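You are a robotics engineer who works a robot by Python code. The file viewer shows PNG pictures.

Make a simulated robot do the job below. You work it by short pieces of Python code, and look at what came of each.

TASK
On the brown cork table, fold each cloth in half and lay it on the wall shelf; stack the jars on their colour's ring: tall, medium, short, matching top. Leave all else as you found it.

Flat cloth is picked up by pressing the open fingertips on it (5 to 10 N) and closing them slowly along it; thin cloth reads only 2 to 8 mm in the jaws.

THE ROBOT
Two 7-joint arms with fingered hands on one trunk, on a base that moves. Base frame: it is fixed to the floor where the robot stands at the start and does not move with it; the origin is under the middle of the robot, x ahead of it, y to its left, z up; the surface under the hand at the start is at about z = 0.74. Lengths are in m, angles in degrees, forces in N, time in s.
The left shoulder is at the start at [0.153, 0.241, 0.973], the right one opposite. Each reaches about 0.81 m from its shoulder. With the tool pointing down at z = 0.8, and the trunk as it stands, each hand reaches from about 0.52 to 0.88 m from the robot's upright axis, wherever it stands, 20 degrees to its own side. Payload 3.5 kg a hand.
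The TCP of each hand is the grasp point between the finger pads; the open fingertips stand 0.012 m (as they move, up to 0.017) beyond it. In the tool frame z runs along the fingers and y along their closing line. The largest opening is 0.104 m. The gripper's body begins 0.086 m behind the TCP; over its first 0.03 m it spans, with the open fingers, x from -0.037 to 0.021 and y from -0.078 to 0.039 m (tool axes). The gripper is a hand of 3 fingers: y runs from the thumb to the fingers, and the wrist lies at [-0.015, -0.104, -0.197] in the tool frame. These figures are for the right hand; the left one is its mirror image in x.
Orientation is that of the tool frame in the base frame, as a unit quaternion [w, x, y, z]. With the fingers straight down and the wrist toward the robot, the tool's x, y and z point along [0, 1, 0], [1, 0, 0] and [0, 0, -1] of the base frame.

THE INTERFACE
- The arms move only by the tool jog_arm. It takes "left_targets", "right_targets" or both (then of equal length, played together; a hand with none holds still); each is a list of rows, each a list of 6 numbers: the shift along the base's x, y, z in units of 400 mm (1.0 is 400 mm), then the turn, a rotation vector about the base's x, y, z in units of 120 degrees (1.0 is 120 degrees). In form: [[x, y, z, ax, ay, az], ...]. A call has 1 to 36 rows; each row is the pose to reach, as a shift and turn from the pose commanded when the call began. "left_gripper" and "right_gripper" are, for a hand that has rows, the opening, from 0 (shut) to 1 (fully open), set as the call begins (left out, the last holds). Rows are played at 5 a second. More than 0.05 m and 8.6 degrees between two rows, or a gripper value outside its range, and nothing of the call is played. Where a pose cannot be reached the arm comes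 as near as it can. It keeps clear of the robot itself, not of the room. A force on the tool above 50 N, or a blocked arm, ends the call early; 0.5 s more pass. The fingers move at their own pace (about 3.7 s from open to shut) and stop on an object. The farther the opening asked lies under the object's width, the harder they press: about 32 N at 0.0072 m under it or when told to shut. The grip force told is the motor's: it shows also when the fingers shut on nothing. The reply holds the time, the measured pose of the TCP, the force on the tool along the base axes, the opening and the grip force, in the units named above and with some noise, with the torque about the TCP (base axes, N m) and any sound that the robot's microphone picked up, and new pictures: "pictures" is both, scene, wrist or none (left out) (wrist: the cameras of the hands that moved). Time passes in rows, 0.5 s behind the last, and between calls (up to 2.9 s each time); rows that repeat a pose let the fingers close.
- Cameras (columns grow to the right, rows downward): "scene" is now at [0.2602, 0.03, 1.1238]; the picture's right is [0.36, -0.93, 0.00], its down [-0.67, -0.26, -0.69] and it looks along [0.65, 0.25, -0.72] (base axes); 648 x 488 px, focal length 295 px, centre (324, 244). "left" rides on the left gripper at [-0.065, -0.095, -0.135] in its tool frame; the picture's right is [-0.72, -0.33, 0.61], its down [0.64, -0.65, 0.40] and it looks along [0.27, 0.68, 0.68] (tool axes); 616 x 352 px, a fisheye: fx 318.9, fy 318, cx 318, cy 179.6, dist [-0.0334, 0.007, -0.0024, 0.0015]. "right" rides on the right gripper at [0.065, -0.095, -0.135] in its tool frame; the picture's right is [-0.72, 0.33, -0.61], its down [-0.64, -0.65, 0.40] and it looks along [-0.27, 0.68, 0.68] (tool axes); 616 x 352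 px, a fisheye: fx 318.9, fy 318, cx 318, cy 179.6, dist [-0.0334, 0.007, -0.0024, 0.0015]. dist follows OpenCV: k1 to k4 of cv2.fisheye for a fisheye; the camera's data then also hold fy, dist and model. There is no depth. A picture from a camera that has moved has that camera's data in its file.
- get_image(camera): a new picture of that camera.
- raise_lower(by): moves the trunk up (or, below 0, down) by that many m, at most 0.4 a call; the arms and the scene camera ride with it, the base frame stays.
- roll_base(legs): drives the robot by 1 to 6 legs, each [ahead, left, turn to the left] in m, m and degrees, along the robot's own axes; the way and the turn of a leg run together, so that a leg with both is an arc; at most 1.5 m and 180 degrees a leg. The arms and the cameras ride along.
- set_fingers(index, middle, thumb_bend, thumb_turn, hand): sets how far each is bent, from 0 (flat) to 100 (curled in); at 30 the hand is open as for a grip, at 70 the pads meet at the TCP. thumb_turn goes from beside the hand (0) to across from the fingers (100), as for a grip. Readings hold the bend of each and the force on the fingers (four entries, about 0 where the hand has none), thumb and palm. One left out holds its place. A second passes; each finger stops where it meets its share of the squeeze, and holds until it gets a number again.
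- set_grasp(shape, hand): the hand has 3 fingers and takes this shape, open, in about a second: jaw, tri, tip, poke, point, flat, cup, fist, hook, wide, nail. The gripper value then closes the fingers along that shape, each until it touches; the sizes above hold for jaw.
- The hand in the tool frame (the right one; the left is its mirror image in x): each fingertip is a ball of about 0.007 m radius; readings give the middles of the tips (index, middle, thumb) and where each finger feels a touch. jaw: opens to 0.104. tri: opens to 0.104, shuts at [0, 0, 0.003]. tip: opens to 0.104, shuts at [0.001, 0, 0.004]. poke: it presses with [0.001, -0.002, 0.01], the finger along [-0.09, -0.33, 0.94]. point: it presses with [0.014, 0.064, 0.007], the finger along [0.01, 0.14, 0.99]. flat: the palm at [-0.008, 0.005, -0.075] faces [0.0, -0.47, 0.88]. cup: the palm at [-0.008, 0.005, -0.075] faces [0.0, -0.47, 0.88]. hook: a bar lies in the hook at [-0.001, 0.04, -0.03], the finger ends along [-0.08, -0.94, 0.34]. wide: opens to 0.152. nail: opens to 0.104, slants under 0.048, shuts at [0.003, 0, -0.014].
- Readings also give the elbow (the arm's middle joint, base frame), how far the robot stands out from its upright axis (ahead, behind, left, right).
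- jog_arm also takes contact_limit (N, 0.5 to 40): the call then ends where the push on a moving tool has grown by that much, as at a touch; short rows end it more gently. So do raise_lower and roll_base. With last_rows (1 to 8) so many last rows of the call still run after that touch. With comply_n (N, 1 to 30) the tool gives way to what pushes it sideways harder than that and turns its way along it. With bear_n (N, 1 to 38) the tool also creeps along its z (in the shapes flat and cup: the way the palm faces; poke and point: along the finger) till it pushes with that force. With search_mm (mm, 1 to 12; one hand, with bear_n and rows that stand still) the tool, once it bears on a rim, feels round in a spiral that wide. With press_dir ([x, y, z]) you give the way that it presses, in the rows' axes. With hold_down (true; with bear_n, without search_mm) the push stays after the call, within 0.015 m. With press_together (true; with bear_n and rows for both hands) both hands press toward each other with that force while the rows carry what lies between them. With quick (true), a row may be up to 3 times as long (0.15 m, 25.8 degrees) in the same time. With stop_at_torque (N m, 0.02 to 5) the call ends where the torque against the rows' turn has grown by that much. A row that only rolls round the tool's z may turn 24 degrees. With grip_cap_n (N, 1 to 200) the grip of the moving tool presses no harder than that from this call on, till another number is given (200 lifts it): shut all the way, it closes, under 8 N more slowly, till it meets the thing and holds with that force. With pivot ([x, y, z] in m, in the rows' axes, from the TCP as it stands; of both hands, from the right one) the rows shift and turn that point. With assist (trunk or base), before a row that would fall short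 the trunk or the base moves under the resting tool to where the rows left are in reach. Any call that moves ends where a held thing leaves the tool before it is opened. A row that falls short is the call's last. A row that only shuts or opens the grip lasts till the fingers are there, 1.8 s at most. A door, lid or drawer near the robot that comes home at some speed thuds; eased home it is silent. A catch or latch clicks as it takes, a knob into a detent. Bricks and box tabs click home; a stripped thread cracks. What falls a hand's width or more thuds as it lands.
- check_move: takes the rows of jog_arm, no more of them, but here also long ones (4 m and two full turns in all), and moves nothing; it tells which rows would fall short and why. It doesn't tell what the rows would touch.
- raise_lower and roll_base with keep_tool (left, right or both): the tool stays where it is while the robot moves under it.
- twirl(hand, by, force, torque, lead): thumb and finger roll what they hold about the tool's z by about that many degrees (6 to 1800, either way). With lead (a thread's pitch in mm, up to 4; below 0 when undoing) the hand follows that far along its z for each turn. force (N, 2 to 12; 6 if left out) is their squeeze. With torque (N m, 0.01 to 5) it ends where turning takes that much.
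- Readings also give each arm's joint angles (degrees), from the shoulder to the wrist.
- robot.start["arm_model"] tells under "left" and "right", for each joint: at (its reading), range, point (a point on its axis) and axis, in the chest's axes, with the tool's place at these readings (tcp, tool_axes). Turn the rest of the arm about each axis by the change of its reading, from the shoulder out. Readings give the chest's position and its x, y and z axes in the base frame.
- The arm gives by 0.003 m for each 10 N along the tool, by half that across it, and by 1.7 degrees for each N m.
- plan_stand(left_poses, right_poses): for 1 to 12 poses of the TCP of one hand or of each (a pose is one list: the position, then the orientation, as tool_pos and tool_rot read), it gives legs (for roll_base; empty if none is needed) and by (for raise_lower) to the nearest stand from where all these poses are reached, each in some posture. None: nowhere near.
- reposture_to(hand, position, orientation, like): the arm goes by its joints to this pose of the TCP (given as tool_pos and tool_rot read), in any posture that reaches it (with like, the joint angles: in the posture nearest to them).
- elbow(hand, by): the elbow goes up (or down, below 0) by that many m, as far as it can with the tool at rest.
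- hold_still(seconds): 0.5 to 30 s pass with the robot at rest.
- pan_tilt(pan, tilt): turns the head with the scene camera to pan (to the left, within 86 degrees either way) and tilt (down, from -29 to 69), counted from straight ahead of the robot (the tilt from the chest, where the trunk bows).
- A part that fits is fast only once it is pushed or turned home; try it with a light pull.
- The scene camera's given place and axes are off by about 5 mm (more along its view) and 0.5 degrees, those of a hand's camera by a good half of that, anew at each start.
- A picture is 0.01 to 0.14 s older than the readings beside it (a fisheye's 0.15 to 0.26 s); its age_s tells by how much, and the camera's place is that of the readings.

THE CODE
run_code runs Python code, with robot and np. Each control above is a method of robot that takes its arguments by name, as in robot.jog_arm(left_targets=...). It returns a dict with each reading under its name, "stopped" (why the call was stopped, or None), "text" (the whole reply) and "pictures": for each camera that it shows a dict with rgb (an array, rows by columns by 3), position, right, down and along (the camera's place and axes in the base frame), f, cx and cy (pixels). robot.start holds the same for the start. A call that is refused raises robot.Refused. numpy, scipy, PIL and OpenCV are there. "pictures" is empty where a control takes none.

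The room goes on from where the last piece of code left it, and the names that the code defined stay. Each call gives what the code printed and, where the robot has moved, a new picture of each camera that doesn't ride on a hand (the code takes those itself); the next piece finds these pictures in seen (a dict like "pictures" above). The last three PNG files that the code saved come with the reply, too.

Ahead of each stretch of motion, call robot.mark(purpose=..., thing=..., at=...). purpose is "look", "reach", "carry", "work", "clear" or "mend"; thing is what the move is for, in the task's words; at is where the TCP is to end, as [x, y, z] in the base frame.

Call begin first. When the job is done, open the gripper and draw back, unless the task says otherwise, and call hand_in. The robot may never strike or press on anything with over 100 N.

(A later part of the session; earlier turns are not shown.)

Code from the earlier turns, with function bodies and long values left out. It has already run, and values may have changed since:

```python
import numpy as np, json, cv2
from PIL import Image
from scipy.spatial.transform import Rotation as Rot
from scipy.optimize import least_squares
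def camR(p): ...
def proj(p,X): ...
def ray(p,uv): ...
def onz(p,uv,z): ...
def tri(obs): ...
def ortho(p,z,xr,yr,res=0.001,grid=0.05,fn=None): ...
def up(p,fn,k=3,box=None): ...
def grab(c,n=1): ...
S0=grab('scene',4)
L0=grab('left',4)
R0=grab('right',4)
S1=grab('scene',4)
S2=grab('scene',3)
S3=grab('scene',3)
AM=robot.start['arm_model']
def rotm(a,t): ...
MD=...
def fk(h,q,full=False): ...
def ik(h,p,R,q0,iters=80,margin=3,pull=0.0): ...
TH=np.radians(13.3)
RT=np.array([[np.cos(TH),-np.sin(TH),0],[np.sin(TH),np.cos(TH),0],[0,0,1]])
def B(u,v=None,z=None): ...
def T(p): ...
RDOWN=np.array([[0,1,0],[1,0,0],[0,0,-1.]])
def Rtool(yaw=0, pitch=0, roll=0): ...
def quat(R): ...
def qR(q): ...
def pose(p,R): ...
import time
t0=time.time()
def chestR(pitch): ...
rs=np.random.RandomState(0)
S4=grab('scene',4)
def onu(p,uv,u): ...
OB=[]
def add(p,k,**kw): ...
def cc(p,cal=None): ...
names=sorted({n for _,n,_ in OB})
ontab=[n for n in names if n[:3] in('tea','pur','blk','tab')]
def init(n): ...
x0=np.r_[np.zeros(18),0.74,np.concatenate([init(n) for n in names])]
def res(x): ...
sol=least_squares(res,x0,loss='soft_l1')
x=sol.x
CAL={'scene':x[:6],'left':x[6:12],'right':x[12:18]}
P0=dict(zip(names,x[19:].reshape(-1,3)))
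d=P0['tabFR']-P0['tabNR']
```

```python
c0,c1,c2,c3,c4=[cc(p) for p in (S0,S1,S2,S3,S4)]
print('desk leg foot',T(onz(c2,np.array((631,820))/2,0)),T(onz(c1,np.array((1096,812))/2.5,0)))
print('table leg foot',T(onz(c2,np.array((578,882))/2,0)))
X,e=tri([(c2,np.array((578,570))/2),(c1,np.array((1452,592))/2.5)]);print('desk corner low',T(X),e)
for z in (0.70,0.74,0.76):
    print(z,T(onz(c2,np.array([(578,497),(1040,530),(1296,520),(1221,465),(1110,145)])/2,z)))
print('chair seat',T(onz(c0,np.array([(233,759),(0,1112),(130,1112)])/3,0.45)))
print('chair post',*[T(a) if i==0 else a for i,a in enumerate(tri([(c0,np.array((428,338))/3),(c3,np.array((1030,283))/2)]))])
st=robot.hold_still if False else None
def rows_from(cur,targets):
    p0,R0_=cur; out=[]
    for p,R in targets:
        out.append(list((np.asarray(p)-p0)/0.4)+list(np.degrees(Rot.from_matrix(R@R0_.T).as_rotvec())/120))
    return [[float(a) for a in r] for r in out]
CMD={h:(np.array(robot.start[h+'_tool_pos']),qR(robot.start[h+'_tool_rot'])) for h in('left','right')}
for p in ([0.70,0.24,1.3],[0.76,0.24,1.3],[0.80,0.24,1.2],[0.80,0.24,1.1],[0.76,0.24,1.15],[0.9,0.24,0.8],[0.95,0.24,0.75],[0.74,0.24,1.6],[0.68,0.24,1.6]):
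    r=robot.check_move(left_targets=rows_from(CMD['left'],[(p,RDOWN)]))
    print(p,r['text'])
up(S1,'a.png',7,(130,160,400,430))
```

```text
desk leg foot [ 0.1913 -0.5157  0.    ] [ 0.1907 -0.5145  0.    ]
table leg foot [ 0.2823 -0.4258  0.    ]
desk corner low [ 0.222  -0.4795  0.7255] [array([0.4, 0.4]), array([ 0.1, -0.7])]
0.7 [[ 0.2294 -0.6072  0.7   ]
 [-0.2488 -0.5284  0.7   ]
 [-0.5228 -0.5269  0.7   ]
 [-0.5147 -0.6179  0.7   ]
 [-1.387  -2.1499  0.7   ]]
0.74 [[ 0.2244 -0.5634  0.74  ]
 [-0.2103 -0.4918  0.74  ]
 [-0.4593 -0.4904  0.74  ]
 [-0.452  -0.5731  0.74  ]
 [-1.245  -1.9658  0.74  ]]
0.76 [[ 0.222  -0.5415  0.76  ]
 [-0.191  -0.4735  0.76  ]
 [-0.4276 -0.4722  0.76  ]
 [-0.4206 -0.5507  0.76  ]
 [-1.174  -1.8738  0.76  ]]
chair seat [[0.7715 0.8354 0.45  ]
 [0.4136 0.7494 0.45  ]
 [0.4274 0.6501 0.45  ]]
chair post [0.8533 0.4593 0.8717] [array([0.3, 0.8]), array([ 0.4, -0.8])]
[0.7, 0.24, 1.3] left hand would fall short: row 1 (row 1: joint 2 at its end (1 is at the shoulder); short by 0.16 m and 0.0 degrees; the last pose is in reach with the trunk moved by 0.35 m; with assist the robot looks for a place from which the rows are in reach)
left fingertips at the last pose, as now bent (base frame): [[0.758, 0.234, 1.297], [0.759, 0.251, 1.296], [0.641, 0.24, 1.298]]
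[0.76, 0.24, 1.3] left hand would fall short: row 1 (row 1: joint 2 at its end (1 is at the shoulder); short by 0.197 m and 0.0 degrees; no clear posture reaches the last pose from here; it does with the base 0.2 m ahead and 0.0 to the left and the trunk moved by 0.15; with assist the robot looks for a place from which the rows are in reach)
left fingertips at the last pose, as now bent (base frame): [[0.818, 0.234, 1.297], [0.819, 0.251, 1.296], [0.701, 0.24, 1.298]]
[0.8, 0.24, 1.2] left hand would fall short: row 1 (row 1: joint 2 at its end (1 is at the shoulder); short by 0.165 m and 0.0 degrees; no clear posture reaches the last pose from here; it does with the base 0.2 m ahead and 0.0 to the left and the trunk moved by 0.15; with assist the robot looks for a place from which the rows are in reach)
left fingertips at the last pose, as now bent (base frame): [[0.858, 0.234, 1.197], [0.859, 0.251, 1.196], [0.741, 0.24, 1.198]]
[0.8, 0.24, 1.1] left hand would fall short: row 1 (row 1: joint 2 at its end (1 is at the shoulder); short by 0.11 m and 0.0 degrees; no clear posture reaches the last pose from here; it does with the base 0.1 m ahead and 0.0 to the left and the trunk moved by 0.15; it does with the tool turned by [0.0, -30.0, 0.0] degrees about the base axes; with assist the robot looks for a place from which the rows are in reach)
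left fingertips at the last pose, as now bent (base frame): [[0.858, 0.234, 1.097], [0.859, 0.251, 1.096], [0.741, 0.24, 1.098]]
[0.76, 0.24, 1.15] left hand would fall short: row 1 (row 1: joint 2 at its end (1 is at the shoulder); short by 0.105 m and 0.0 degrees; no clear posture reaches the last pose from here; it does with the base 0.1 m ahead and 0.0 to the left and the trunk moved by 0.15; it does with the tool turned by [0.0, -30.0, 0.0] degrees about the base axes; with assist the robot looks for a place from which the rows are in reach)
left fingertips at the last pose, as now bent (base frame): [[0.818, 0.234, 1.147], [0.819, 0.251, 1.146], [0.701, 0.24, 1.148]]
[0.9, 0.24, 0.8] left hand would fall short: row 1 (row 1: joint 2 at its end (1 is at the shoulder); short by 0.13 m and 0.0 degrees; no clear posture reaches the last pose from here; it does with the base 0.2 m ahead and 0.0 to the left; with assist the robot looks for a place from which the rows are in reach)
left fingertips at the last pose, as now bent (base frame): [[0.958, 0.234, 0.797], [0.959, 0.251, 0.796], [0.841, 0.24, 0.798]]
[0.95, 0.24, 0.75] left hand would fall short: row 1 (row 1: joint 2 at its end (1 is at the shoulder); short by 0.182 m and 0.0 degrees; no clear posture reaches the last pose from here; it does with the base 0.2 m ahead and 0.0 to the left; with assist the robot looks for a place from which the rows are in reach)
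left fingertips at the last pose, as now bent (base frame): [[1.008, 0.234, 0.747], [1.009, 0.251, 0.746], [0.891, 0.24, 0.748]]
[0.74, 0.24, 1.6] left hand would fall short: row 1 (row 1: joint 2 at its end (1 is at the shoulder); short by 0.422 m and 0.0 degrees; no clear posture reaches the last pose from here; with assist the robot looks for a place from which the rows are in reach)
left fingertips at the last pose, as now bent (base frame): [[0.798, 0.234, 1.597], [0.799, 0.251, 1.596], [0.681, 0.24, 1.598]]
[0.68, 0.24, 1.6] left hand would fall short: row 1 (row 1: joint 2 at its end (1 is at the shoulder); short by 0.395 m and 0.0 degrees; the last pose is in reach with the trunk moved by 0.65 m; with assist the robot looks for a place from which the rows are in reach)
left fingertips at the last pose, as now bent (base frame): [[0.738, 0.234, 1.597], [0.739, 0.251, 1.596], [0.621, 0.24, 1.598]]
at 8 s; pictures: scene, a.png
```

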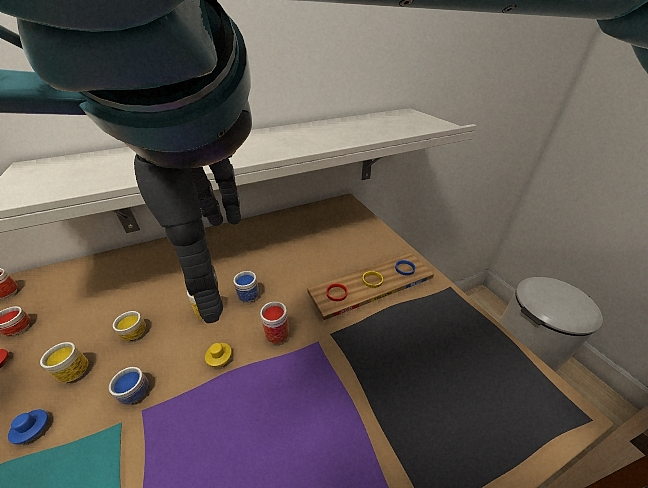

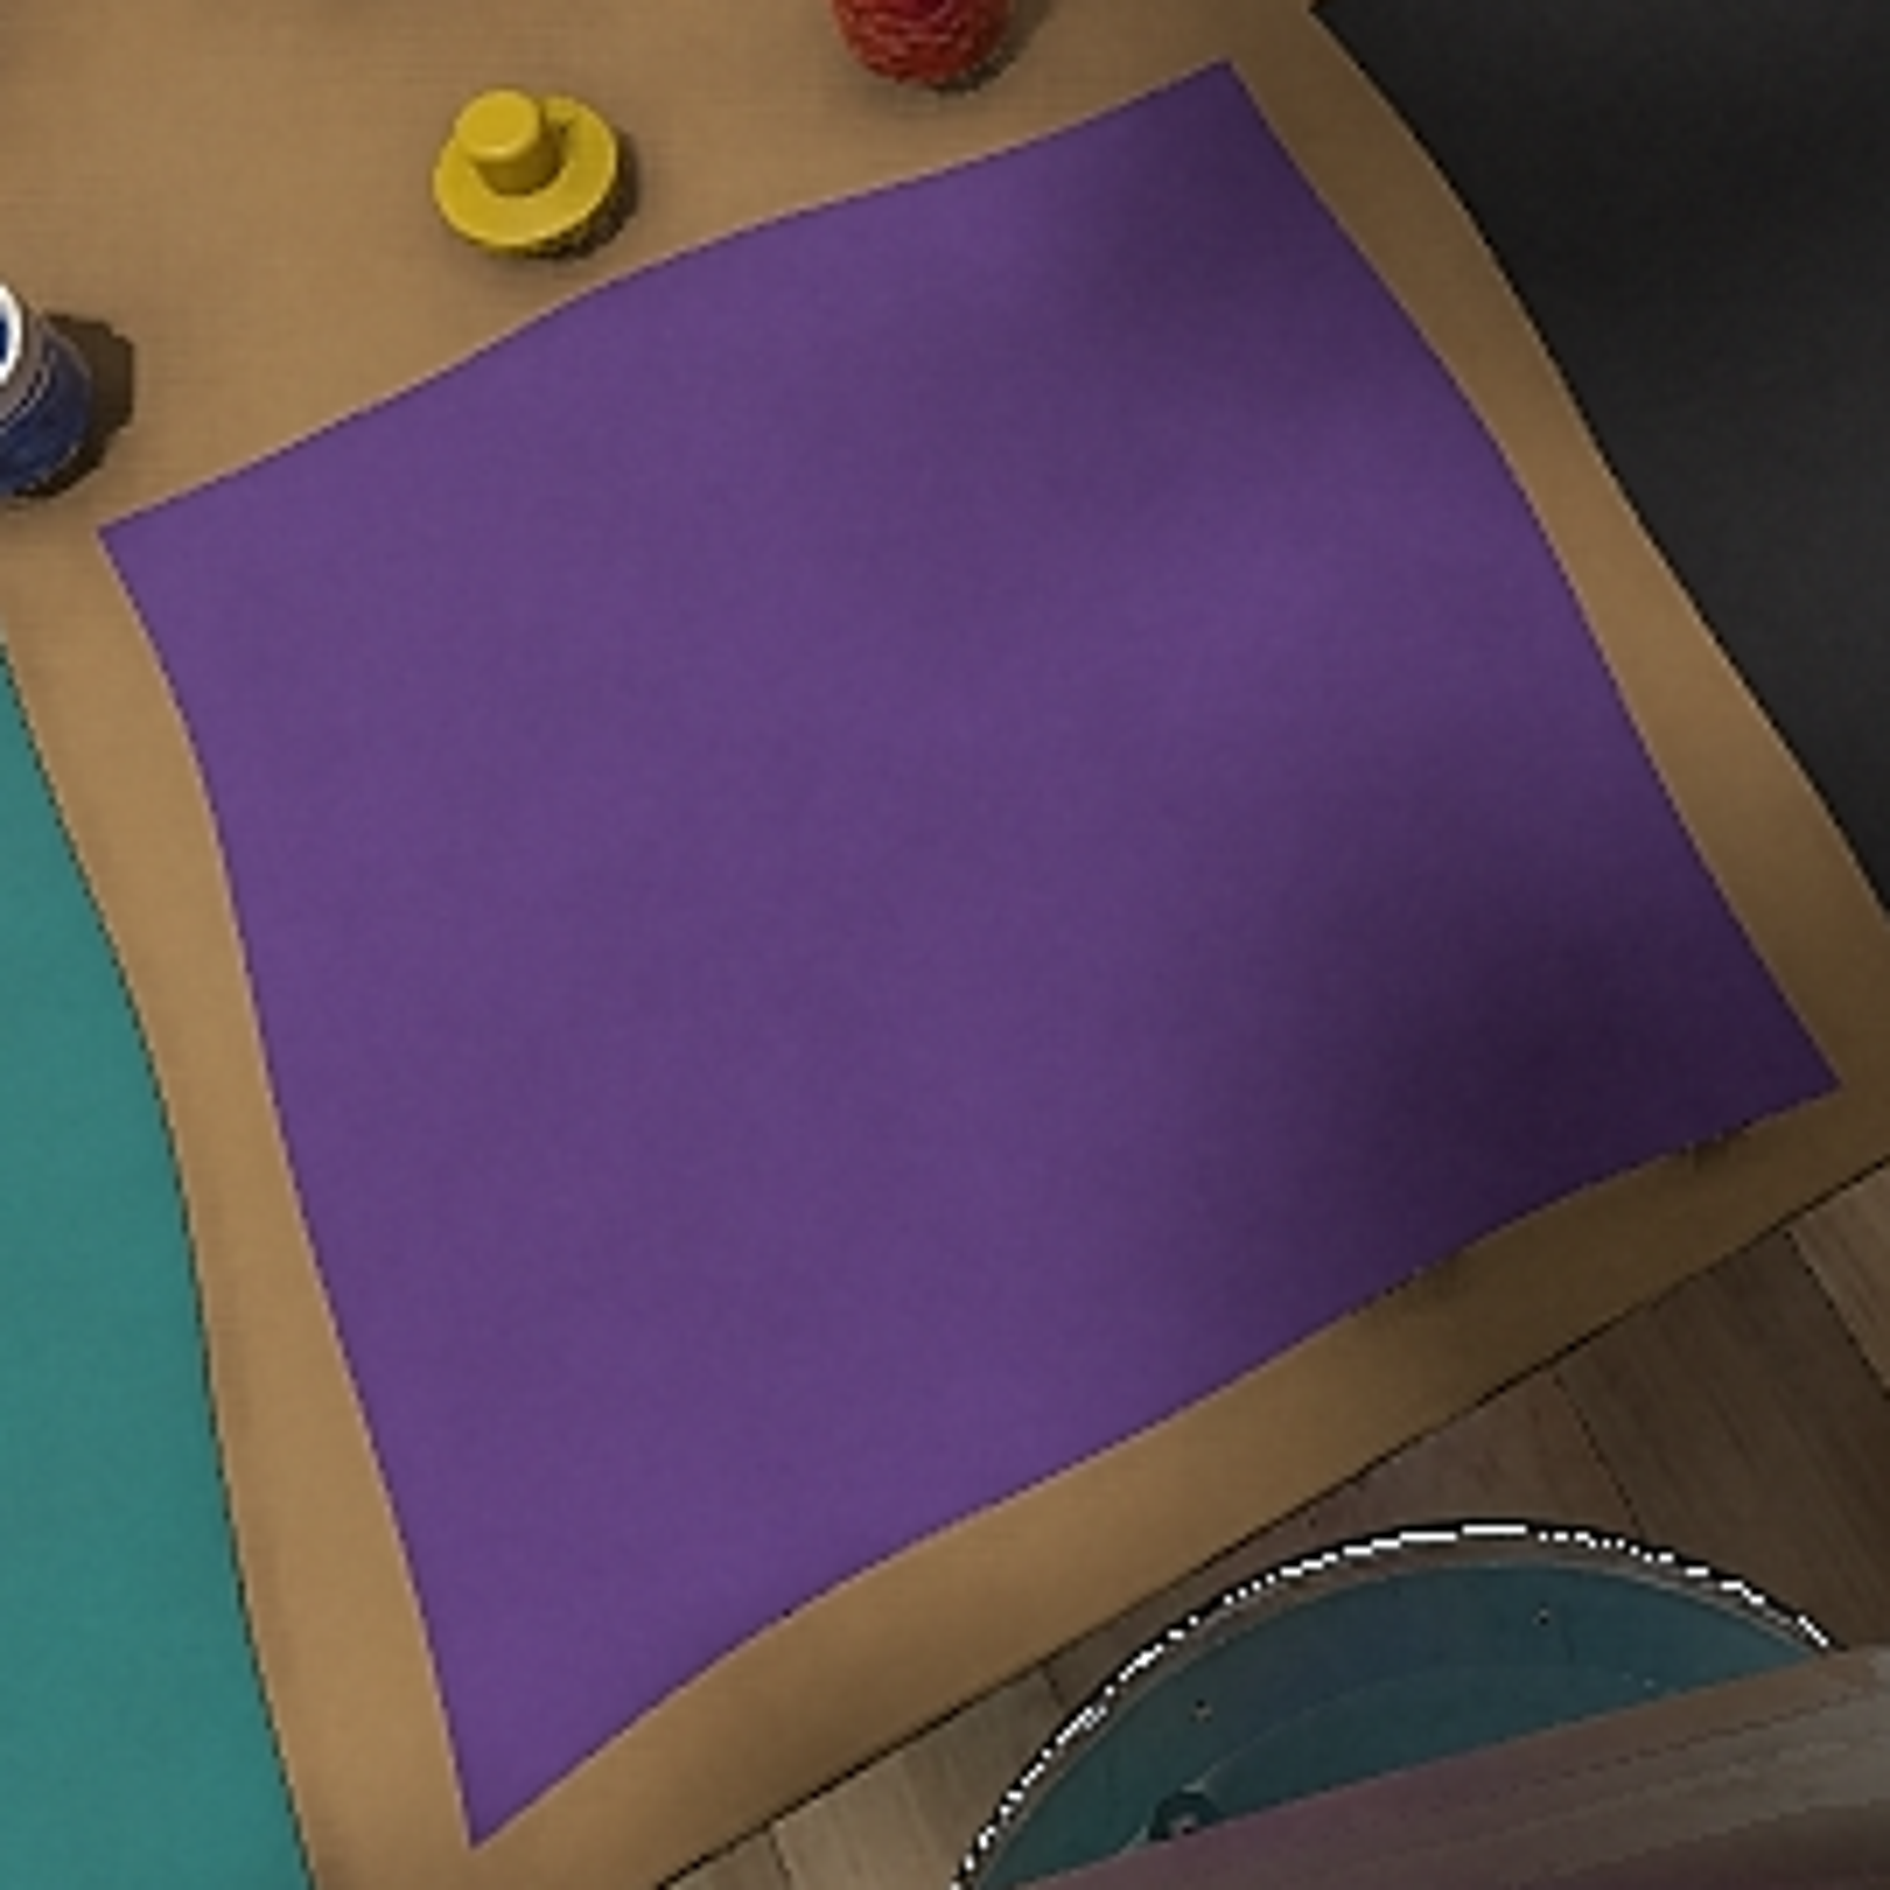

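```python
from scipy.spatial.transform import Slerp
def Rz(a): return Rot.from_euler('z',a,degrees=True).as_matrix()
STAND=np.array([-0.0014,0.0008,0.1])  # x,y,heading in the base frame
def standB(u,v,h): 
    p=B(u,v,0); return np.array([p[0],p[1],h+np.degrees(TH)])
def remap(pR,frm,to):
    p,R=pR; D=Rz(to[2]-frm[2])
    return (D@(np.asarray(p)-np.r_[frm[:2],0])+np.r_[to[:2],0], D@R)
def lin(a,b,n):
    sl=Slerp([0,1],Rot.from_matrix([a[1],b[1]]))
    return [(a[0]+(b[0]-a[0])*t,sl(t).as_matrix()) for t in np.arange(1,n+1)/n]
def chk(L=None,R=None,show=True):
    kw={}
    if L: kw['left_targets']=rows_from(CMD['left'],L)
    if R: kw['right_targets']=rows_from(CMD['right'],R)
    r=robot.check_move(**kw)
    t='\n'.join(l for l in r['text'].split('\n') if 'fingertips' not in l)
    if show: print(t)
    return r
def two(u,v,z,half=0.098,yaw=0,pitch=0):
    return (B(u,v+half,z),Rtool(-yaw,pitch)),(B(u,v-half,z),Rtool(yaw,pitch))
def test(seq):
    Ls=[CMD['left']];Rs=[CMD['right']]
    for st,(l,r),n in seq:
        Ls+=lin(Ls[-1],remap(l,st,STAND),n); Rs+=lin(Rs[-1],remap(r,st,STAND),n)
    return chk(Ls[1:],Rs[1:])
for yaw in (0,8):
  for ua in (-0.15,-0.2):
    A=standB(ua,0.16,0);Bs=standB(0.03,0.06,0)
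    print('yaw',yaw,'ua',ua)
    r=test([(A,two(0.383,0.218,0.85,yaw=yaw),8),(A,two(0.383,0.218,0.75,yaw=yaw),3),(A,two(0.40,0.18,1.08,yaw=yaw,pitch=20),8),(Bs,two(0.88,0.06,1.08,yaw=yaw,pitch=40),8),(Bs,two(0.75,0.06,0.975,yaw=yaw,pitch=30),5)])
print(r.keys())
```

```text
yaw 0 ua -0.15
left hand would fall short: row 22, 23, 24, 25, 26, 27, 28, 29, 30, 31, 32 (row 22: joint 2 at its end (1 is at the shoulder); short by 0.019 m and 1.0 degrees; another posture of the arm reaches the last pose; with assist the robot looks for a place from which the rows are in reach)
yaw 0 ua -0.2
left hand would fall short: row 21, 22, 23, 24, 25, 26, 27, 28, 29, 30, 31, 32 (row 21: joint 2 at its end (1 is at the shoulder); short by 0.029 m and 2.0 degrees; another posture of the arm reaches the last pose; with assist the robot looks for a place from which the rows are in reach)
yaw 8 ua -0.15
left hand would fall short: row 24, 25, 26, 27, 28, 29, 30, 31 (row 24: joint 2 at its end (1 is at the shoulder); short by 0.037 m and 2.0 degrees; another posture of the arm reaches the last pose; with assist the robot looks for a place from which the rows are in reach)
yaw 8 ua -0.2
left hand would fall short: row 23, 24, 25, 26, 27, 28, 29, 30, 31 (row 23: joint 2 at its end (1 is at the shoulder); short by 0.029 m and 2.0 degrees; another posture of the arm reaches the last pose; with assist the robot looks for a place from which the rows are in reach)
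dict_keys(['stopped', 'text', 'left hand would fall short', 'left fingertips at the last pose, as now bent (base frame)', 'right fingertips at the last pose, as now bent (base frame)', 'pictures'])
at 8 s; pictures: scene
```

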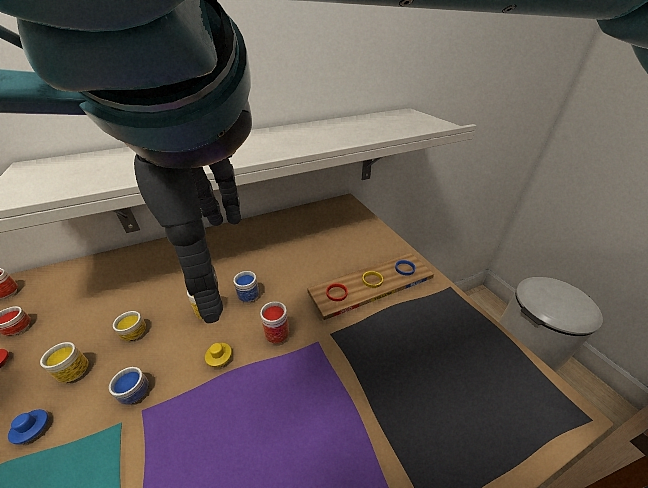

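```python
CHEST=(np.array([0.1344+0.0014,0,0.98]),chestR(21.9))   # in the robot's own frame
def tochest(pR,st,ch=None):
    ch=ch or CHEST
    p,R=remap(pR,st,np.zeros(3)); return ch[1].T@(p-ch[0]), ch[1].T@R
def fromchest(p,st,ch=None):
    ch=ch or CHEST
    return Rz(st[2])@(ch[1]@p+ch[0])+np.r_[st[:2],0]
def family(h,p,R,step=10):
    m=MD[h]; S=m['pt'][1]; W0=m['pt'][5]; wl=m['R'].T@(W0-m['tcp']); W=p+R@wl
    d=np.linalg.norm(W-S)
    def wd(q4): 
        return np.linalg.norm(rotm(m['ax'][3],np.radians(q4-m['at'][3]))@(W0-m['pt'][3])+m['pt'][3]-S)
    qs=np.linspace(2,144,143); ds=np.array([wd(a) for a in qs]); k=ds.argmax()
    if d>ds.max() or d<ds[-1]: return []
    q4=np.interp(-d,-ds[k:],qs[k:]); R4=rotm(m['ax'][3],np.radians(q4-m['at'][3]))
    w=R4@(W0-m['pt'][3])+m['pt'][3]-S; e=m['pt'][3]-S
    def frame(a,b):
        a=a/np.linalg.norm(a); b=b-a*(a@b); b/=np.linalg.norm(b); return np.stack([a,b,np.cross(a,b)],1)
    F0=frame(w,e); n=(W-S)/d; sg=1 if h=='left' else -1
    def dec(Rm,a1,a2,a3):
        v=Rm@a3; out=[]
        A=a1@a3-(a1@a2)*(a2@a3); Bc=a1@np.cross(a2,a3); C=a1@v-(a1@a2)*(a2@a3); rr=np.hypot(A,Bc)
        if abs(C)>rr: return out
        for s_ in(1,-1):
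            t2=np.arctan2(Bc,A)+s_*np.arccos(C/rr); u=rotm(a2,t2)@a3
            t1=np.arctan2(a1@np.cross(u,v),u@v-(a1@u)*(a1@v))
            R3=(rotm(a1,t1)@rotm(a2,t2)).T@Rm; x=np.cross(a3,a2); y=R3@x
            t3=np.arctan2(a3@np.cross(x,y),x@y); out.append(np.degrees([t1,t2,t3]))
        return out
    sols=[]
    for sw in np.arange(-60,181,step):
        ref=rotm(n,np.radians(sw*sg))@np.array([0,0,-1.])
        Rs=frame(n,ref)@F0.T
        for a in dec(Rs,*m['ax'][:3]):
            for b in dec((Rs@R4).T@R@m['R'].T,*m['ax'][4:]):
                q=np.r_[a+m['at'][:3],q4,b+m['at'][4:]]; c=m['rng'].mean(1); q=(q-c+180)%360-180+c
                mg=np.minimum(q-m['rng'][:,0],m['rng'][:,1]-q)
                if mg.min()>0: sols.append((sw,q,mg.min(),S+Rs@e))
    return sols
A=standB(-0.17,0.16,0);Bs=standB(0.03,0.06,0)
for nm,st,pp in (('pre',A,two(0.383,0.218,0.85)),('pinch',A,two(0.383,0.218,0.75)),('lift',A,two(0.40,0.18,1.08,pitch=20)),('far',Bs,two(0.88,0.06,1.08,pitch=40)),('rel',Bs,two(0.75,0.06,0.975,pitch=30))):
    for h,pR in zip(('left','right'),pp):
        print(nm,h)
        for sw,q,mg,e in family(h,*tochest(pR,st),step=15): print('  ',sw,np.round(q),round(mg),np.round(T(fromchest(e,st)),2))
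```

```text
87.  81.] 15 [0.21 0.6  0.94]
   105 [ -59.  134.   75.  129. -129.   77.  -90.] 7 [0.21 0.6  1.  ]
   105 [-59. 134.  75. 129.  51. -77.  90.] 7 [0.21 0.6  1.  ]
   105 [ 121.   46. -105.  129. -129.   77.  -90.] 15 [0.21 0.6  1.  ]
   105 [ 121.   46. -105.  129.   51.  -77.   90.] 15 [0.21 0.6  1.  ]
   120 [ -43.  140.   56.  129. -126.   65.  -81.] 7 [0.21 0.58 1.06]
   120 [-43. 140.  56. 129.  54. -65.  99.] 7 [0.21 0.58 1.06]
   120 [ 137.   40. -124.  129. -126.   65.  -81.] 15 [0.21 0.58 1.06]
   120 [ 137.   40. -124.  129.   54.  -65.   99.] 15 [0.21 0.58 1.06]
   135 [ 149.   32. -139.  129. -125.   54.  -71.] 8 [0.21 0.54 1.12]
   135 [ 149.   32. -139.  129.   55.  -54.  109.] 8 [0.21 0.54 1.12]
pinch right
   60 [  74.   14.  -57.  118. -157.  113. -116.] 2 [ 0.23 -0.13  0.8 ]
   60 [  74.   14.  -57.  118.   23. -113.   64.] 2 [ 0.23 -0.13  0.8 ]
   75 [  86.   20.  -68.  118. -146.  107. -103.] 8 [ 0.25 -0.16  0.85]
   75 [  86.   20.  -68.  118.   34. -107.   77.] 8 [ 0.25 -0.16  0.85]
   90 [  99.   23.  -82.  118. -137.   99.  -92.] 16 [ 0.27 -0.17  0.91]
   90 [ 99.  23. -82. 118.  43. -99.  88.] 16 [ 0.27 -0.17  0.91]
   105 [ 112.   23.  -95.  118. -129.   89.  -83.] 26 [ 0.27 -0.17  0.97]
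   105 [112.  23. -95. 118.  51. -89.  97.] 26 [ 0.27 -0.17  0.97]
   120 [ 125.   21. -109.  118. -123.   78.  -76.] 26 [ 0.27 -0.16  1.03]
   120 [ 125.   21. -109.  118.   57.  -78.  104.] 26 [ 0.27 -0.16  1.03]
   135 [ 137.   16. -121.  118. -118.   67.  -69.] 26 [ 0.26 -0.14  1.09]
   135 [ 137.   16. -121.  118.   62.  -67.  111.] 26 [ 0.26 -0.14  1.09]
   150 [ 147.    8. -132.  118. -114.   55.  -62.] 15 [ 0.24 -0.1   1.13]
   150 [ 147.    8. -132.  118.   66.  -55.  118.] 15 [ 0.24 -0.1   1.13]
   165 [ 156.   -1. -141.  118. -112.   43.  -55.] 6 [ 0.22 -0.06  1.17]
   165 [ 156.   -1. -141.  118.   68.  -43.  125.] 6 [ 0.22 -0.06  1.17]
lift left
   105 [ 139.   33.  -67.  112. -112.  104. -109.] 11 [0.22 0.54 1.1 ]
   105 [ 139.   33.  -67.  112.   68. -104.   71.] 11 [0.22 0.54 1.1 ]
   120 [ -27.  144.   96.  112. -103.   91. -105.] 3 [0.18 0.55 1.15]
   120 [-27. 144.  96. 112.  77. -91.  75.] 3 [0.18 0.55 1.15]
   120 [ 153.   36.  -84.  112. -103.   91. -105.] 17 [0.18 0.55 1.15]
   120 [153.  36. -84. 112.  77. -91.  75.] 17 [0.18 0.55 1.15]
   135 [ -13.  145.   78.  112.  -96.   79. -103.] 2 [0.14 0.55 1.19]
   135 [-13. 145.  78. 112.  84. -79.  77.] 2 [0.14 0.55 1.19]
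   135 [ 167.   35. -102.  112.  -96.   79. -103.] 3 [0.14 0.55 1.19]
   135 [ 167.   35. -102.  112.   84.  -79.   77.] 3 [0.14 0.55 1.19]
lift right
   105 [ 134.   24.  -62.  108. -118.  110. -108.] 5 [ 0.24 -0.18  1.09]
   105 [ 134.   24.  -62.  108.   62. -110.   72.] 5 [ 0.24 -0.18  1.09]
   120 [ 146.   28.  -77.  108. -108.   98. -103.] 17 [ 0.21 -0.2   1.14]
   120 [146.  28. -77. 108.  72. -98.  77.] 17 [ 0.21 -0.2   1.14]
   135 [ 160.   29.  -92.  108. -100.   86. -100.] 10 [ 0.17 -0.2   1.18]
   135 [160.  29. -92. 108.  80. -86.  80.] 10 [ 0.17 -0.2   1.18]
far left
   0 [106. -18.   5.  55. -21. -63.   7.] 5 [0.47 0.21 0.97]
   15 [106. -11.  -8.  55. -11. -65.  15.] 12 [0.48 0.24 0.97]
   30 [108.  -5. -22.  55.  -1. -66.  22.] 18 [0.49 0.27 0.98]
   45 [111.   1. -35.  55.   9. -65.  30.] 24 [0.49 0.29 0.99]
   60 [ 116.    6.  -49.   55. -161.   63. -142.] 3 [0.48 0.31 1.01]
   60 [116.   6. -49.  55.  19. -63.  38.] 29 [0.48 0.31 1.01]
   75 [ 121.   10.  -63.   55. -152.   60. -134.] 12 [0.48 0.33 1.03]
   75 [121.  10. -63.  55.  28. -60.  46.] 33 [0.48 0.33 1.03]
   90 [ 128.   12.  -78.   55. -142.   57. -127.] 22 [0.47 0.34 1.06]
   90 [128.  12. -78.  55.  38. -57.  53.] 35 [0.47 0.34 1.06]
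   105 [ 134.   13.  -92.   55. -133.   52. -121.] 31 [0.46 0.34 1.09]
   105 [134.  13. -92.  55.  47. -52.  59.] 36 [0.46 0.34 1.09]
   120 [ 141.   12. -107.   55. -124.   46. -115.] 29 [0.45 0.34 1.11]
   120 [ 141.   12. -107.   55.   56.  -46.   65.] 29 [0.45 0.34 1.11]
   135 [ 147.    9. -122.   55. -115.   40. -109.] 23 [0.44 0.32 1.14]
   135 [ 147.    9. -122.   55.   65.  -40.   71.] 23 [0.44 0.32 1.14]
   150 [ 153.    5. -136.   55. -105.   33. -105.] 11 [0.43 0.31 1.15]
   150 [ 153.    5. -136.   55.   75.  -33.   75.] 11 [0.43 0.31 1.15]
far right
   0 [106. -18.   5.  55. -21. -63.   7.] 5 [ 0.47 -0.09  0.97]
   15 [106. -11.  -8.  55. -11. -65.  15.] 12 [ 0.48 -0.12  0.97]
   30 [108.  -5. -22.  55.  -1. -66.  22.] 18 [ 0.49 -0.15  0.98]
   45 [111.   1. -35.  55.   9. -65.  30.] 24 [ 0.49 -0.17  0.99]
   60 [ 116.    6.  -49.   55. -161.   63. -142.] 3 [ 0.48 -0.19  1.01]
   60 [116.   6. -49.  55.  19. -63.  38.] 29 [ 0.48 -0.19  1.01]
   75 [ 121.   10.  -63.   55. -152.   60. -134.] 12 [ 0.48 -0.21  1.03]
   75 [121.  10. -63.  55.  28. -60.  46.] 33 [ 0.48 -0.21  1.03]
   90 [ 128.   12.  -78.   55. -142.   57. -127.] 22 [ 0.47 -0.22  1.06]
   90 [128.  12. -78.  55.  38. -57.  53.] 35 [ 0.47 -0.22  1.06]
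   105 [ 134.   13.  -92.   55. -133.   52. -121.] 31 [ 0.46 -0.22  1.09]
   105 [134.  13. -92.  55.  47. -52.  59.] 36 [ 0.46 -0.22  1.09]
   120 [ 141.   12. -107.   55. -124.   46. -115.] 29 [ 0.45 -0.22  1.11]
   120 [ 141.   12. -107.   55.   56.  -46.   65.] 29 [ 0.45 -0.22  1.11]
   135 [ 147.    9. -122.   55. -115.   40. -109.] 23 [ 0.44 -0.2   1.14]
   135 [ 147.    9. -122.   55.   65.  -40.   71.] 23 [ 0.44 -0.2   1.14]
   150 [ 153.    5. -136.   55. -105.   33. -105.] 11 [ 0.43 -0.19  1.15]
   150 [ 153.    5. -136.   55.   75.  -33.   75.] 11 [ 0.43 -0.19  1.15]
rel left
   0 [ 79. -22.  -4. 100. -23. -91.  -0.] 1 [0.43 0.18 0.84]
   15 [ 81. -11. -14. 100. -13. -95.  11.] 12 [0.45 0.23 0.84]
   30 [ 84.  -1. -24. 100.  -3. -97.  23.] 18 [0.46 0.28 0.86]
   45 [ 90.   9. -34. 100.   8. -96.  35.] 19 [0.47 0.33 0.88]
   60 [  97.   17.  -46.  100. -162.   93. -133.] 2 [0.47 0.37 0.92]
   60 [ 97.  17. -46. 100.  18. -93.  47.] 22 [0.47 0.37 0.92]
   75 [ 106.   24.  -59.  100. -153.   89. -122.] 11 [0.47 0.4  0.96]
   75 [106.  24. -59. 100.  27. -89.  58.] 26 [0.47 0.4  0.96]
   90 [ 118.   28.  -74.  100. -144.   83. -112.] 20 [0.46 0.42 1.01]
   90 [118.  28. -74. 100.  36. -83.  68.] 32 [0.46 0.42 1.01]
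   105 [ 130.   30.  -91.  100. -137.   75. -103.] 27 [0.45 0.43 1.06]
   105 [130.  30. -91. 100.  43. -75.  77.] 40 [0.45 0.43 1.06]
   120 [ 143.   28. -107.  100. -131.   66.  -94.] 27 [0.43 0.42 1.11]
   120 [ 143.   28. -107.  100.   49.  -66.   86.] 27 [0.43 0.42 1.11]
   135 [ 154.   24. -122.  100. -126.   57.  -85.] 16 [0.41 0.4  1.15]
   135 [ 154.   24. -122.  100.   54.  -57.   95.] 16 [0.41 0.4  1.15]
   150 [ 163.   17. -135.  100. -122.   47.  -77.] 7 [0.38 0.37 1.19]
   150 [ 163.   17. -135.  100.   58.  -47.  103.] 7 [0.38 0.37 1.19]
rel right
   0 [ 79. -22.  -4. 100. -23. -91.  -0.] 1 [ 0.43 -0.06  0.84]
   15 [ 81. -11. -14. 100. -13. -95.  11.] 12 [ 0.45 -0.11  0.84]
   30 [ 84.  -1. -24. 100.  -3. -97.  23.] 18 [ 0.46 -0.16  0.86]
   45 [ 90.   9. -34. 100.   8. -96.  35.] 19 [ 0.47 -0.21  0.88]
   60 [  97.   17.  -46.  100. -162.   93. -133.] 2 [ 0.47 -0.25  0.92]
   60 [ 97.  17. -46. 100.  18. -93.  47.] 22 [ 0.47 -0.25  0.92]
   75 [ 106.   24.  -59.  100. -153.   89. -122.] 11 [ 0.47 -0.28  0.96]
   75 [106.  24. -59. 100.  27. -89.  58.] 26 [ 0.47 -0.28  0.96]
   90 [ 118.   28.  -75.  100. -144.   83. -112.] 20 [ 0.46 -0.3   1.01]
   90 [118.  28. -75. 100.  36. -83.  68.] 32 [ 0.46 -0.3   1.01]
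   105 [ 130.   30.  -91.  100. -137.   75. -103.] 27 [ 0.45 -0.31  1.06]
   105 [130.  30. -91. 100.  43. -75.  77.] 40 [ 0.45 -0.31  1.06]
   120 [ 143.   28. -107.  100. -131.   66.  -94.] 27 [ 0.43 -0.3   1.11]
   120 [ 143.   28. -107.  100.   49.  -66.   86.] 27 [ 0.43 -0.3   1.11]
   135 [ 154.   24. -122.  100. -126.   57.  -85.] 16 [ 0.41 -0.28  1.15]
   135 [ 154.   24. -122.  100.   54.  -57.   95.] 16 [ 0.41 -0.28  1.15]
   150 [ 163.   17. -135.  100. -122.   47.  -77.] 7 [ 0.38 -0.25  1.19]
   150 [ 163.   17. -135.  100.   58.  -47.  103.] 7 [ 0.38 -0.25  1.19]
at 8 s; pictures: none, as the robot has not moved
```

```python
LAST=dict(robot.start); PICS=[]
def upd(r):
    global STAND,CHEST
    for k,v in r.items():
        if k not in('pictures',): LAST[k]=v
    for h in('left','right'):
        if h+'_tool_pos' in r: CMD[h]=(np.array(r[h+'_tool_pos']),qR(r[h+'_tool_rot']))
    if 'robot x, y, heading' in r: STAND=np.array(r['robot x, y, heading'],float)
    if 'chest position' in r:
        CHEST=remap((np.array(r['chest position']),np.array(r['chest axes']).T),STAND,np.zeros(3))
    return r
STD=set(robot.start.keys())
def ypr(R):
    M=RT.T@R@RDOWN.T; a=Rot.from_matrix(M).as_euler('ZXY',degrees=True); return np.array([a[0],-a[2],a[1]])
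def rep(r,hands=('left','right'),j=True):
    print('t',r.get('t'),'stopped:',r['stopped'])
    for h in hands:
        print(' ',h,'T',np.round(T(r[h+'_tool_pos']),4),'ypr',np.round(ypr(qR(r[h+'_tool_rot'])),1),'F',r[h+'_ft_force'],'M',r[h+'_wrist_torque'],'w',r[h+'_gripper_width'],'gf',r[h+'_finger_force'],'ff',r[h+'_finger forces'])
        if j: print('     tips',r[h+'_fingertips'],'q',r[h+'_joint angles'])
    for k in r:
        if k not in STD: print('  >',k,':',r[k])
def standT(): return np.r_[T(np.r_[STAND[:2],0])[:2],STAND[2]-np.degrees(TH)]
def leg_to(frm,to):
    d=np.r_[to[:2]-frm[:2],0]; a=to[2]-frm[2]; v=Rz(-(frm[2]+a/2))@d/np.sinc(np.radians(a)/2/np.pi)
    return [float(v[0]),float(v[1]),float(a)]
def drive(u,v,h,**kw):
    r=upd(robot.roll_base(legs=[leg_to(STAND,standB(u,v,h))],**kw)); print('stand',standT(),'t',r['t'],r['stopped']); return r
def shot(c,n=3):
    p=grab(c,n); p['cam']=c; p['t']=LAST['t']; p['stand']=STAND.copy(); p['tool']=CMD.get(c); PICS.append(p); return p
def orthoT(p,z,ur,vr,res=0.0005,grid=0.05,fn=None):
    q=dict(cc(p)); 
    for k in('position','right','down','along'): q[k]=T(q[k])
    return ortho(q,z,ur,vr,res,grid,fn)
def spath(start,wps,step=0.04,rstep=7.0,blend=0.03,n=None,ease=0.25):
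    """smooth rows through waypoints [(p,R),...] with rounded corners and soft start and end"""
    P=[np.asarray(start[0],float)]+[np.asarray(w[0],float) for w in wps]; Rs=[start[1]]+[w[1] for w in wps]
    rv=[Rot.from_matrix(R@start[1].T).as_rotvec() for R in Rs]; k=step/np.radians(rstep)
    Q=[np.r_[p,k*r] for p,r in zip(P,rv)]; pts=[Q[0]]
    dist=lambda a:max(np.linalg.norm(a[:3]),np.linalg.norm(a[3:]),1e-9)
    for i in range(1,len(Q)-1):
        a,b,c=Q[i-1],Q[i],Q[i+1]; bl=blend[i-1] if np.ndim(blend) else blend
        s0=b+(a-b)*min(0.5,bl/dist(a-b)); s1=b+(c-b)*min(0.5,bl/dist(c-b))
        pts+=[(1-t)**2*s0+2*t*(1-t)*b+t*t*s1 for t in np.linspace(0,1,12)]
    pts.append(Q[-1]); pts=np.array(pts); s_=np.r_[0,np.cumsum([dist(d) for d in np.diff(pts,axis=0)])]
    if n is None: n=max(2,int(np.ceil(s_[-1]/step/(1-ease))))
    t=np.arange(1,n+1)/n; vm=1/(1-ease)
    f=np.where(t<ease,vm*t*t/2/ease,np.where(t>1-ease,1-vm*(1-t)**2/2/ease,vm*(t-ease/2))) if ease else t
    X=np.stack([np.interp(f*s_[-1],s_,pts[:,j]) for j in range(6)],1)
    return [(x[:3],Rot.from_rotvec(x[3:]/k).as_matrix()@start[1]) for x in X]
def spath2(Lw,Rw,**kw):
    n=max(len(spath(CMD['left'],Lw,**kw)),len(spath(CMD['right'],Rw,**kw)))
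    return spath(CMD['left'],Lw,n=n,**kw),spath(CMD['right'],Rw,n=n,**kw)
def go(L=None,R=None,lg=None,rg=None,check=True,**kw):
    a={}
    if L: a['left_targets']=rows_from(CMD['left'],L)
    if R: a['right_targets']=rows_from(CMD['right'],R)
    if check:
        c=robot.check_move(**a)
        if 'would fall short' in c['text']: raise RuntimeError(c['text'])
    if lg is not None: a['left_gripper']=float(lg)
    if rg is not None: a['right_gripper']=float(rg)
    return upd(robot.jog_arm(**a,**kw))
robot.mark(purpose='reach',thing='teal cloth',at=[float(a) for a in B(0.383,0.218,0.75)])
r=drive(-0.17,0.16,0); rep(r)
r=upd(robot.pan_tilt(pan=4,tilt=40))
S5=shot('scene',4)
orthoT(S5,0.7407,(0.15,0.75),(-0.25,0.5),fn='o.png');
```

```text
stand [-0.1679  0.1581 -0.1   ] t 10.1 None
t 10.1 stopped: None
  left T [0.2764 0.5472 0.9898] ypr [ 0.1 -0.  -0.2] F [0.1, -0.4, 0.0] M [0.06, 0.01, 0.03] w 0.1035 gf 0.0 ff [0.0, 0.0, 0.0, 0.1, 0.1, 0.0]
     tips [[-0.0058, 0.0585, 0.0027], [0.011, 0.059, 0.0036], [0.0008, -0.0591, 0.0019]] q [47.1, 94.2, 22.0, 123.3, 99.1, -96.1, 35.2]
  right T [0.3083 0.19   0.99  ] ypr [-0.1 -0.   0. ] F [0.0, 0.2, -0.4] M [0.0, -0.02, 0.0] w 0.1037 gf 0.0 ff [0.0, 0.1, 0.0, 0.0, 0.1, 0.0]
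     tips [[0.0058, 0.0585, 0.0039], [-0.0115, 0.0588, 0.0036], [0.0003, -0.059, 0.0019]] q [149.0, 9.0, -82.2, 105.1, -87.9, 97.6, -83.6]
at 11 s; pictures: scene, o.png
```

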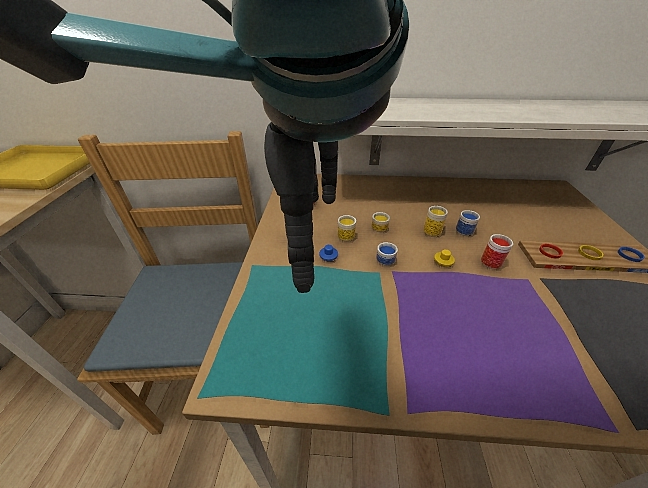

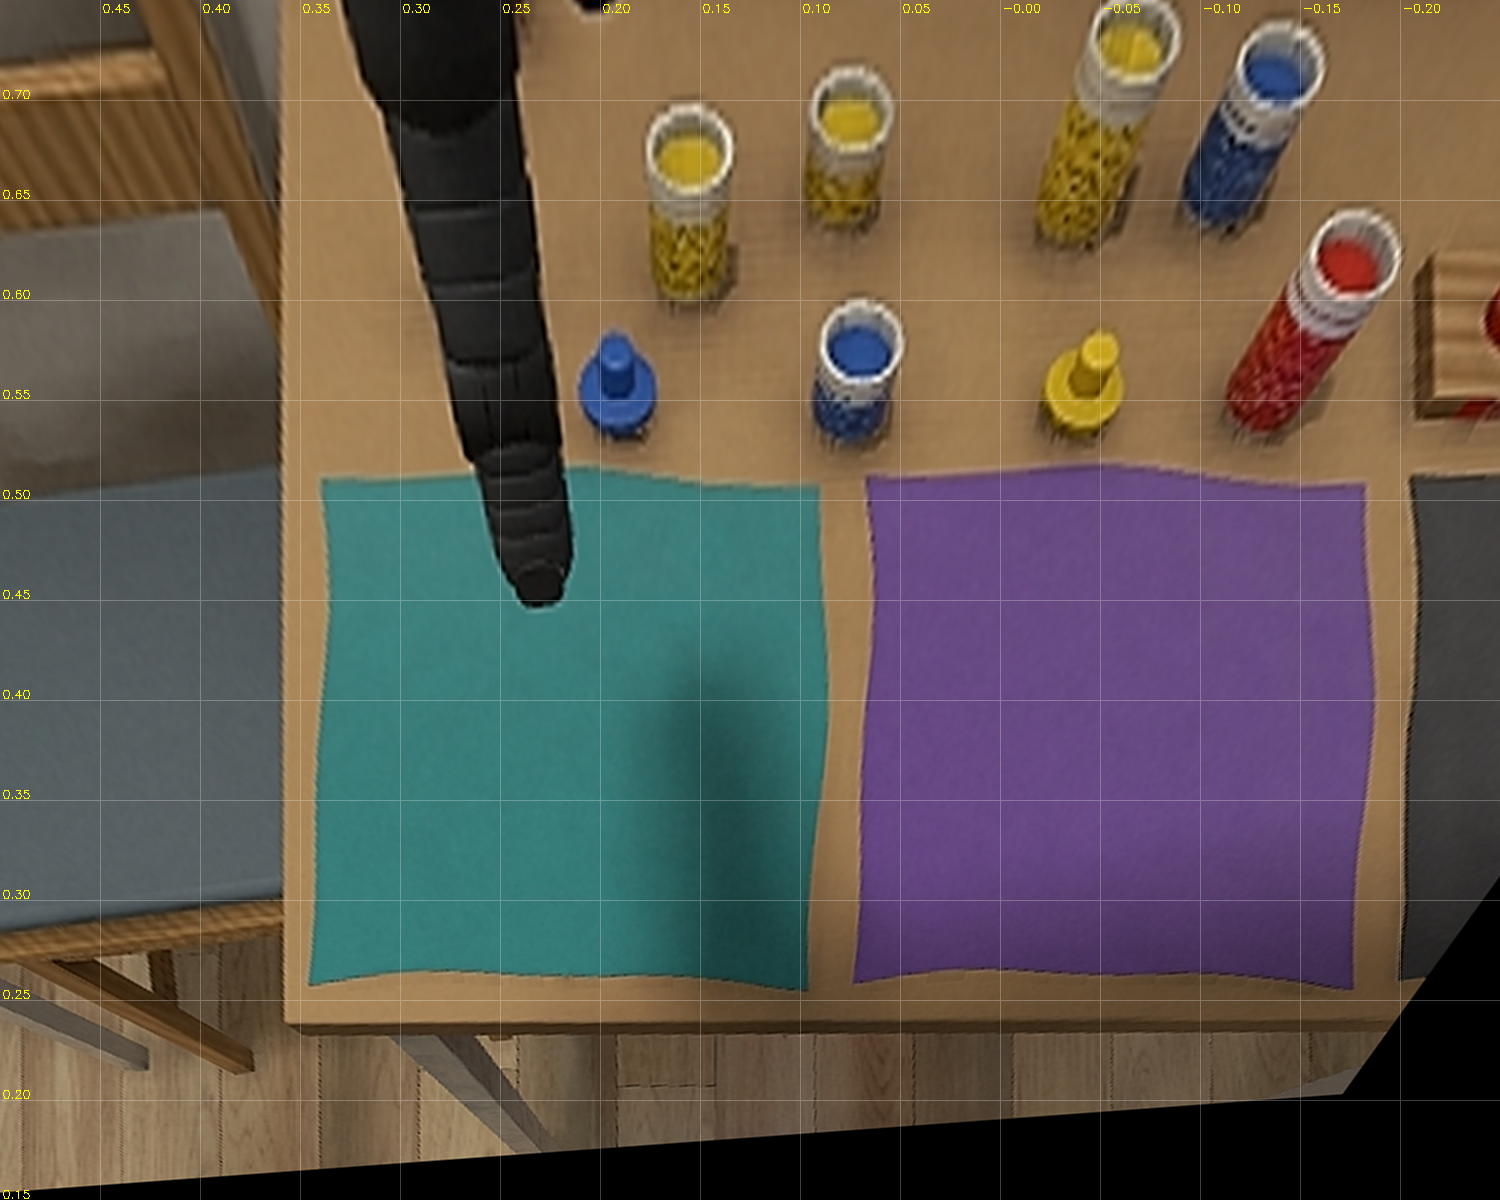

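```python
for half in (0.098,0.09,0.08,0.07,0.06):
    for yaw in (0,8):
        l,r_=two(0.385,0.2125,0.85,half=half,yaw=yaw)
        print(half,yaw,end=' '); chk(lin(CMD['left'],l,8),lin(CMD['right'],r_,8))
l,r_=two(0.385,0.2125,0.85,yaw=5)
for sw,q,mg,e in family('left',*tochest(l,STAND),step=10): 
    if q[1]<90 and q[5]<0: print('  ',sw,np.round(q),round(mg),np.round(T(fromchest(e,STAND)),2))
```

```text
0.098 0 every row is in reach
0.098 8 every row is in reach
0.09 0 every row is in reach
0.09 8 every row is in reach
0.08 0 every row is in reach
0.08 8 every row is in reach
0.07 0 every row is in reach
0.07 8 every row is in reach
0.06 0 every row is in reach
0.06 8 every row is in reach
   60 [  86.   34.  -43.  127.   50. -114.   58.] 1 [0.23 0.55 0.88]
   70 [  94.   40.  -53.  127.   56. -106.   64.] 9 [0.23 0.57 0.91]
   80 [104.  44. -64. 127.  61. -98.  69.] 17 [0.22 0.59 0.95]
   90 [115.  47. -78. 127.  65. -90.  73.] 17 [0.21 0.6  0.99]
   100 [128.  48. -92. 127.  69. -82.  77.] 17 [0.2  0.6  1.03]
   110 [ 141.   47. -106.  127.   72.  -73.   80.] 17 [0.19 0.6  1.07]
   120 [ 152.   43. -119.  127.   75.  -64.   83.] 17 [0.18 0.59 1.11]
   130 [ 161.   38. -131.  127.   77.  -55.   85.] 9 [0.17 0.57 1.15]
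   140 [ 169.   32. -140.  127.   79.  -46.   88.] 1 [0.15 0.54 1.18]
at 11 s; pictures: scene
```

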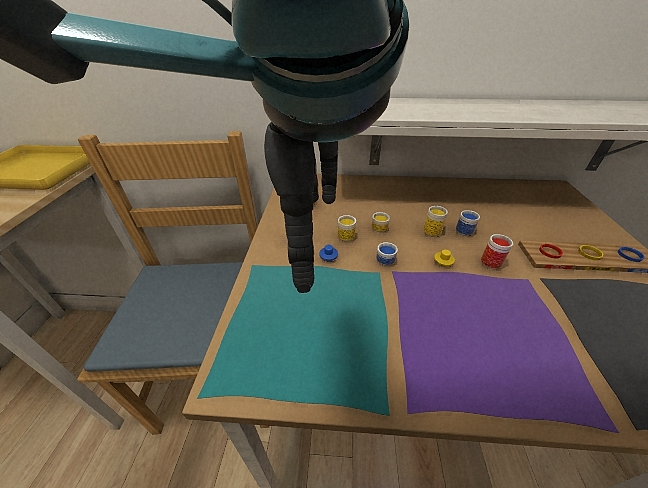

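```python
pr=(B(0.384,0.1145,0.84),Rtool(6))
robot.mark(purpose='reach',thing='teal cloth',at=[float(a) for a in B(0.384,0.1145,0.75)])
r=go(R=spath(CMD['right'],[pr],step=0.03),rg=0.6); rep(r,['right'])
S6=shot('scene',3)
def overlay(p,pts,fn,k=3,box=None,col=(255,255,0)):
    im=np.array(Image.fromarray(p['rgb']).resize((int(p['rgb'].shape[1]*k),int(p['rgb'].shape[0]*k)),Image.BICUBIC))
    for uv in proj(cc(p),np.array(pts).reshape(-1,3))*k:
        if abs(uv).max()<1e4: cv2.circle(im,(int(uv[0]),int(uv[1])),2,col,-1)
    im=Image.fromarray(im)
    if box: im=im.crop([int(b*k) for b in box])
    im.save(fn)
p,R=CMD['right']
overlay(S6,[p+R@np.array([0.065+d,-0.095,-0.135]) for d in (0,0.01,0.02,0.03,0.04)]+[p+R@np.array(t) for t in r['right_fingertips']],'a.png')
```

```text
t 13.4 stopped: None
  right T [0.3843 0.1144 0.84  ] ypr [ 5.9 -0.2  0. ] F [-0.4, 0.1, -0.1] M [0.0, -0.06, -0.01] w 0.0614 gf 0.0 ff [0.0, 0.0, 0.1, 0.1, 0.0, 0.0]
     tips [[0.0059, 0.0376, 0.0039], [-0.0101, 0.0387, 0.0039], [-0.0003, -0.0394, 0.0034]] q [130.7, 25.9, -96.6, 118.5, -111.4, 81.9, -90.2]
  > right joints allow a turn about the tool's z of : [300.0, -60.0]
at 13 s; pictures: scene, a.png
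```

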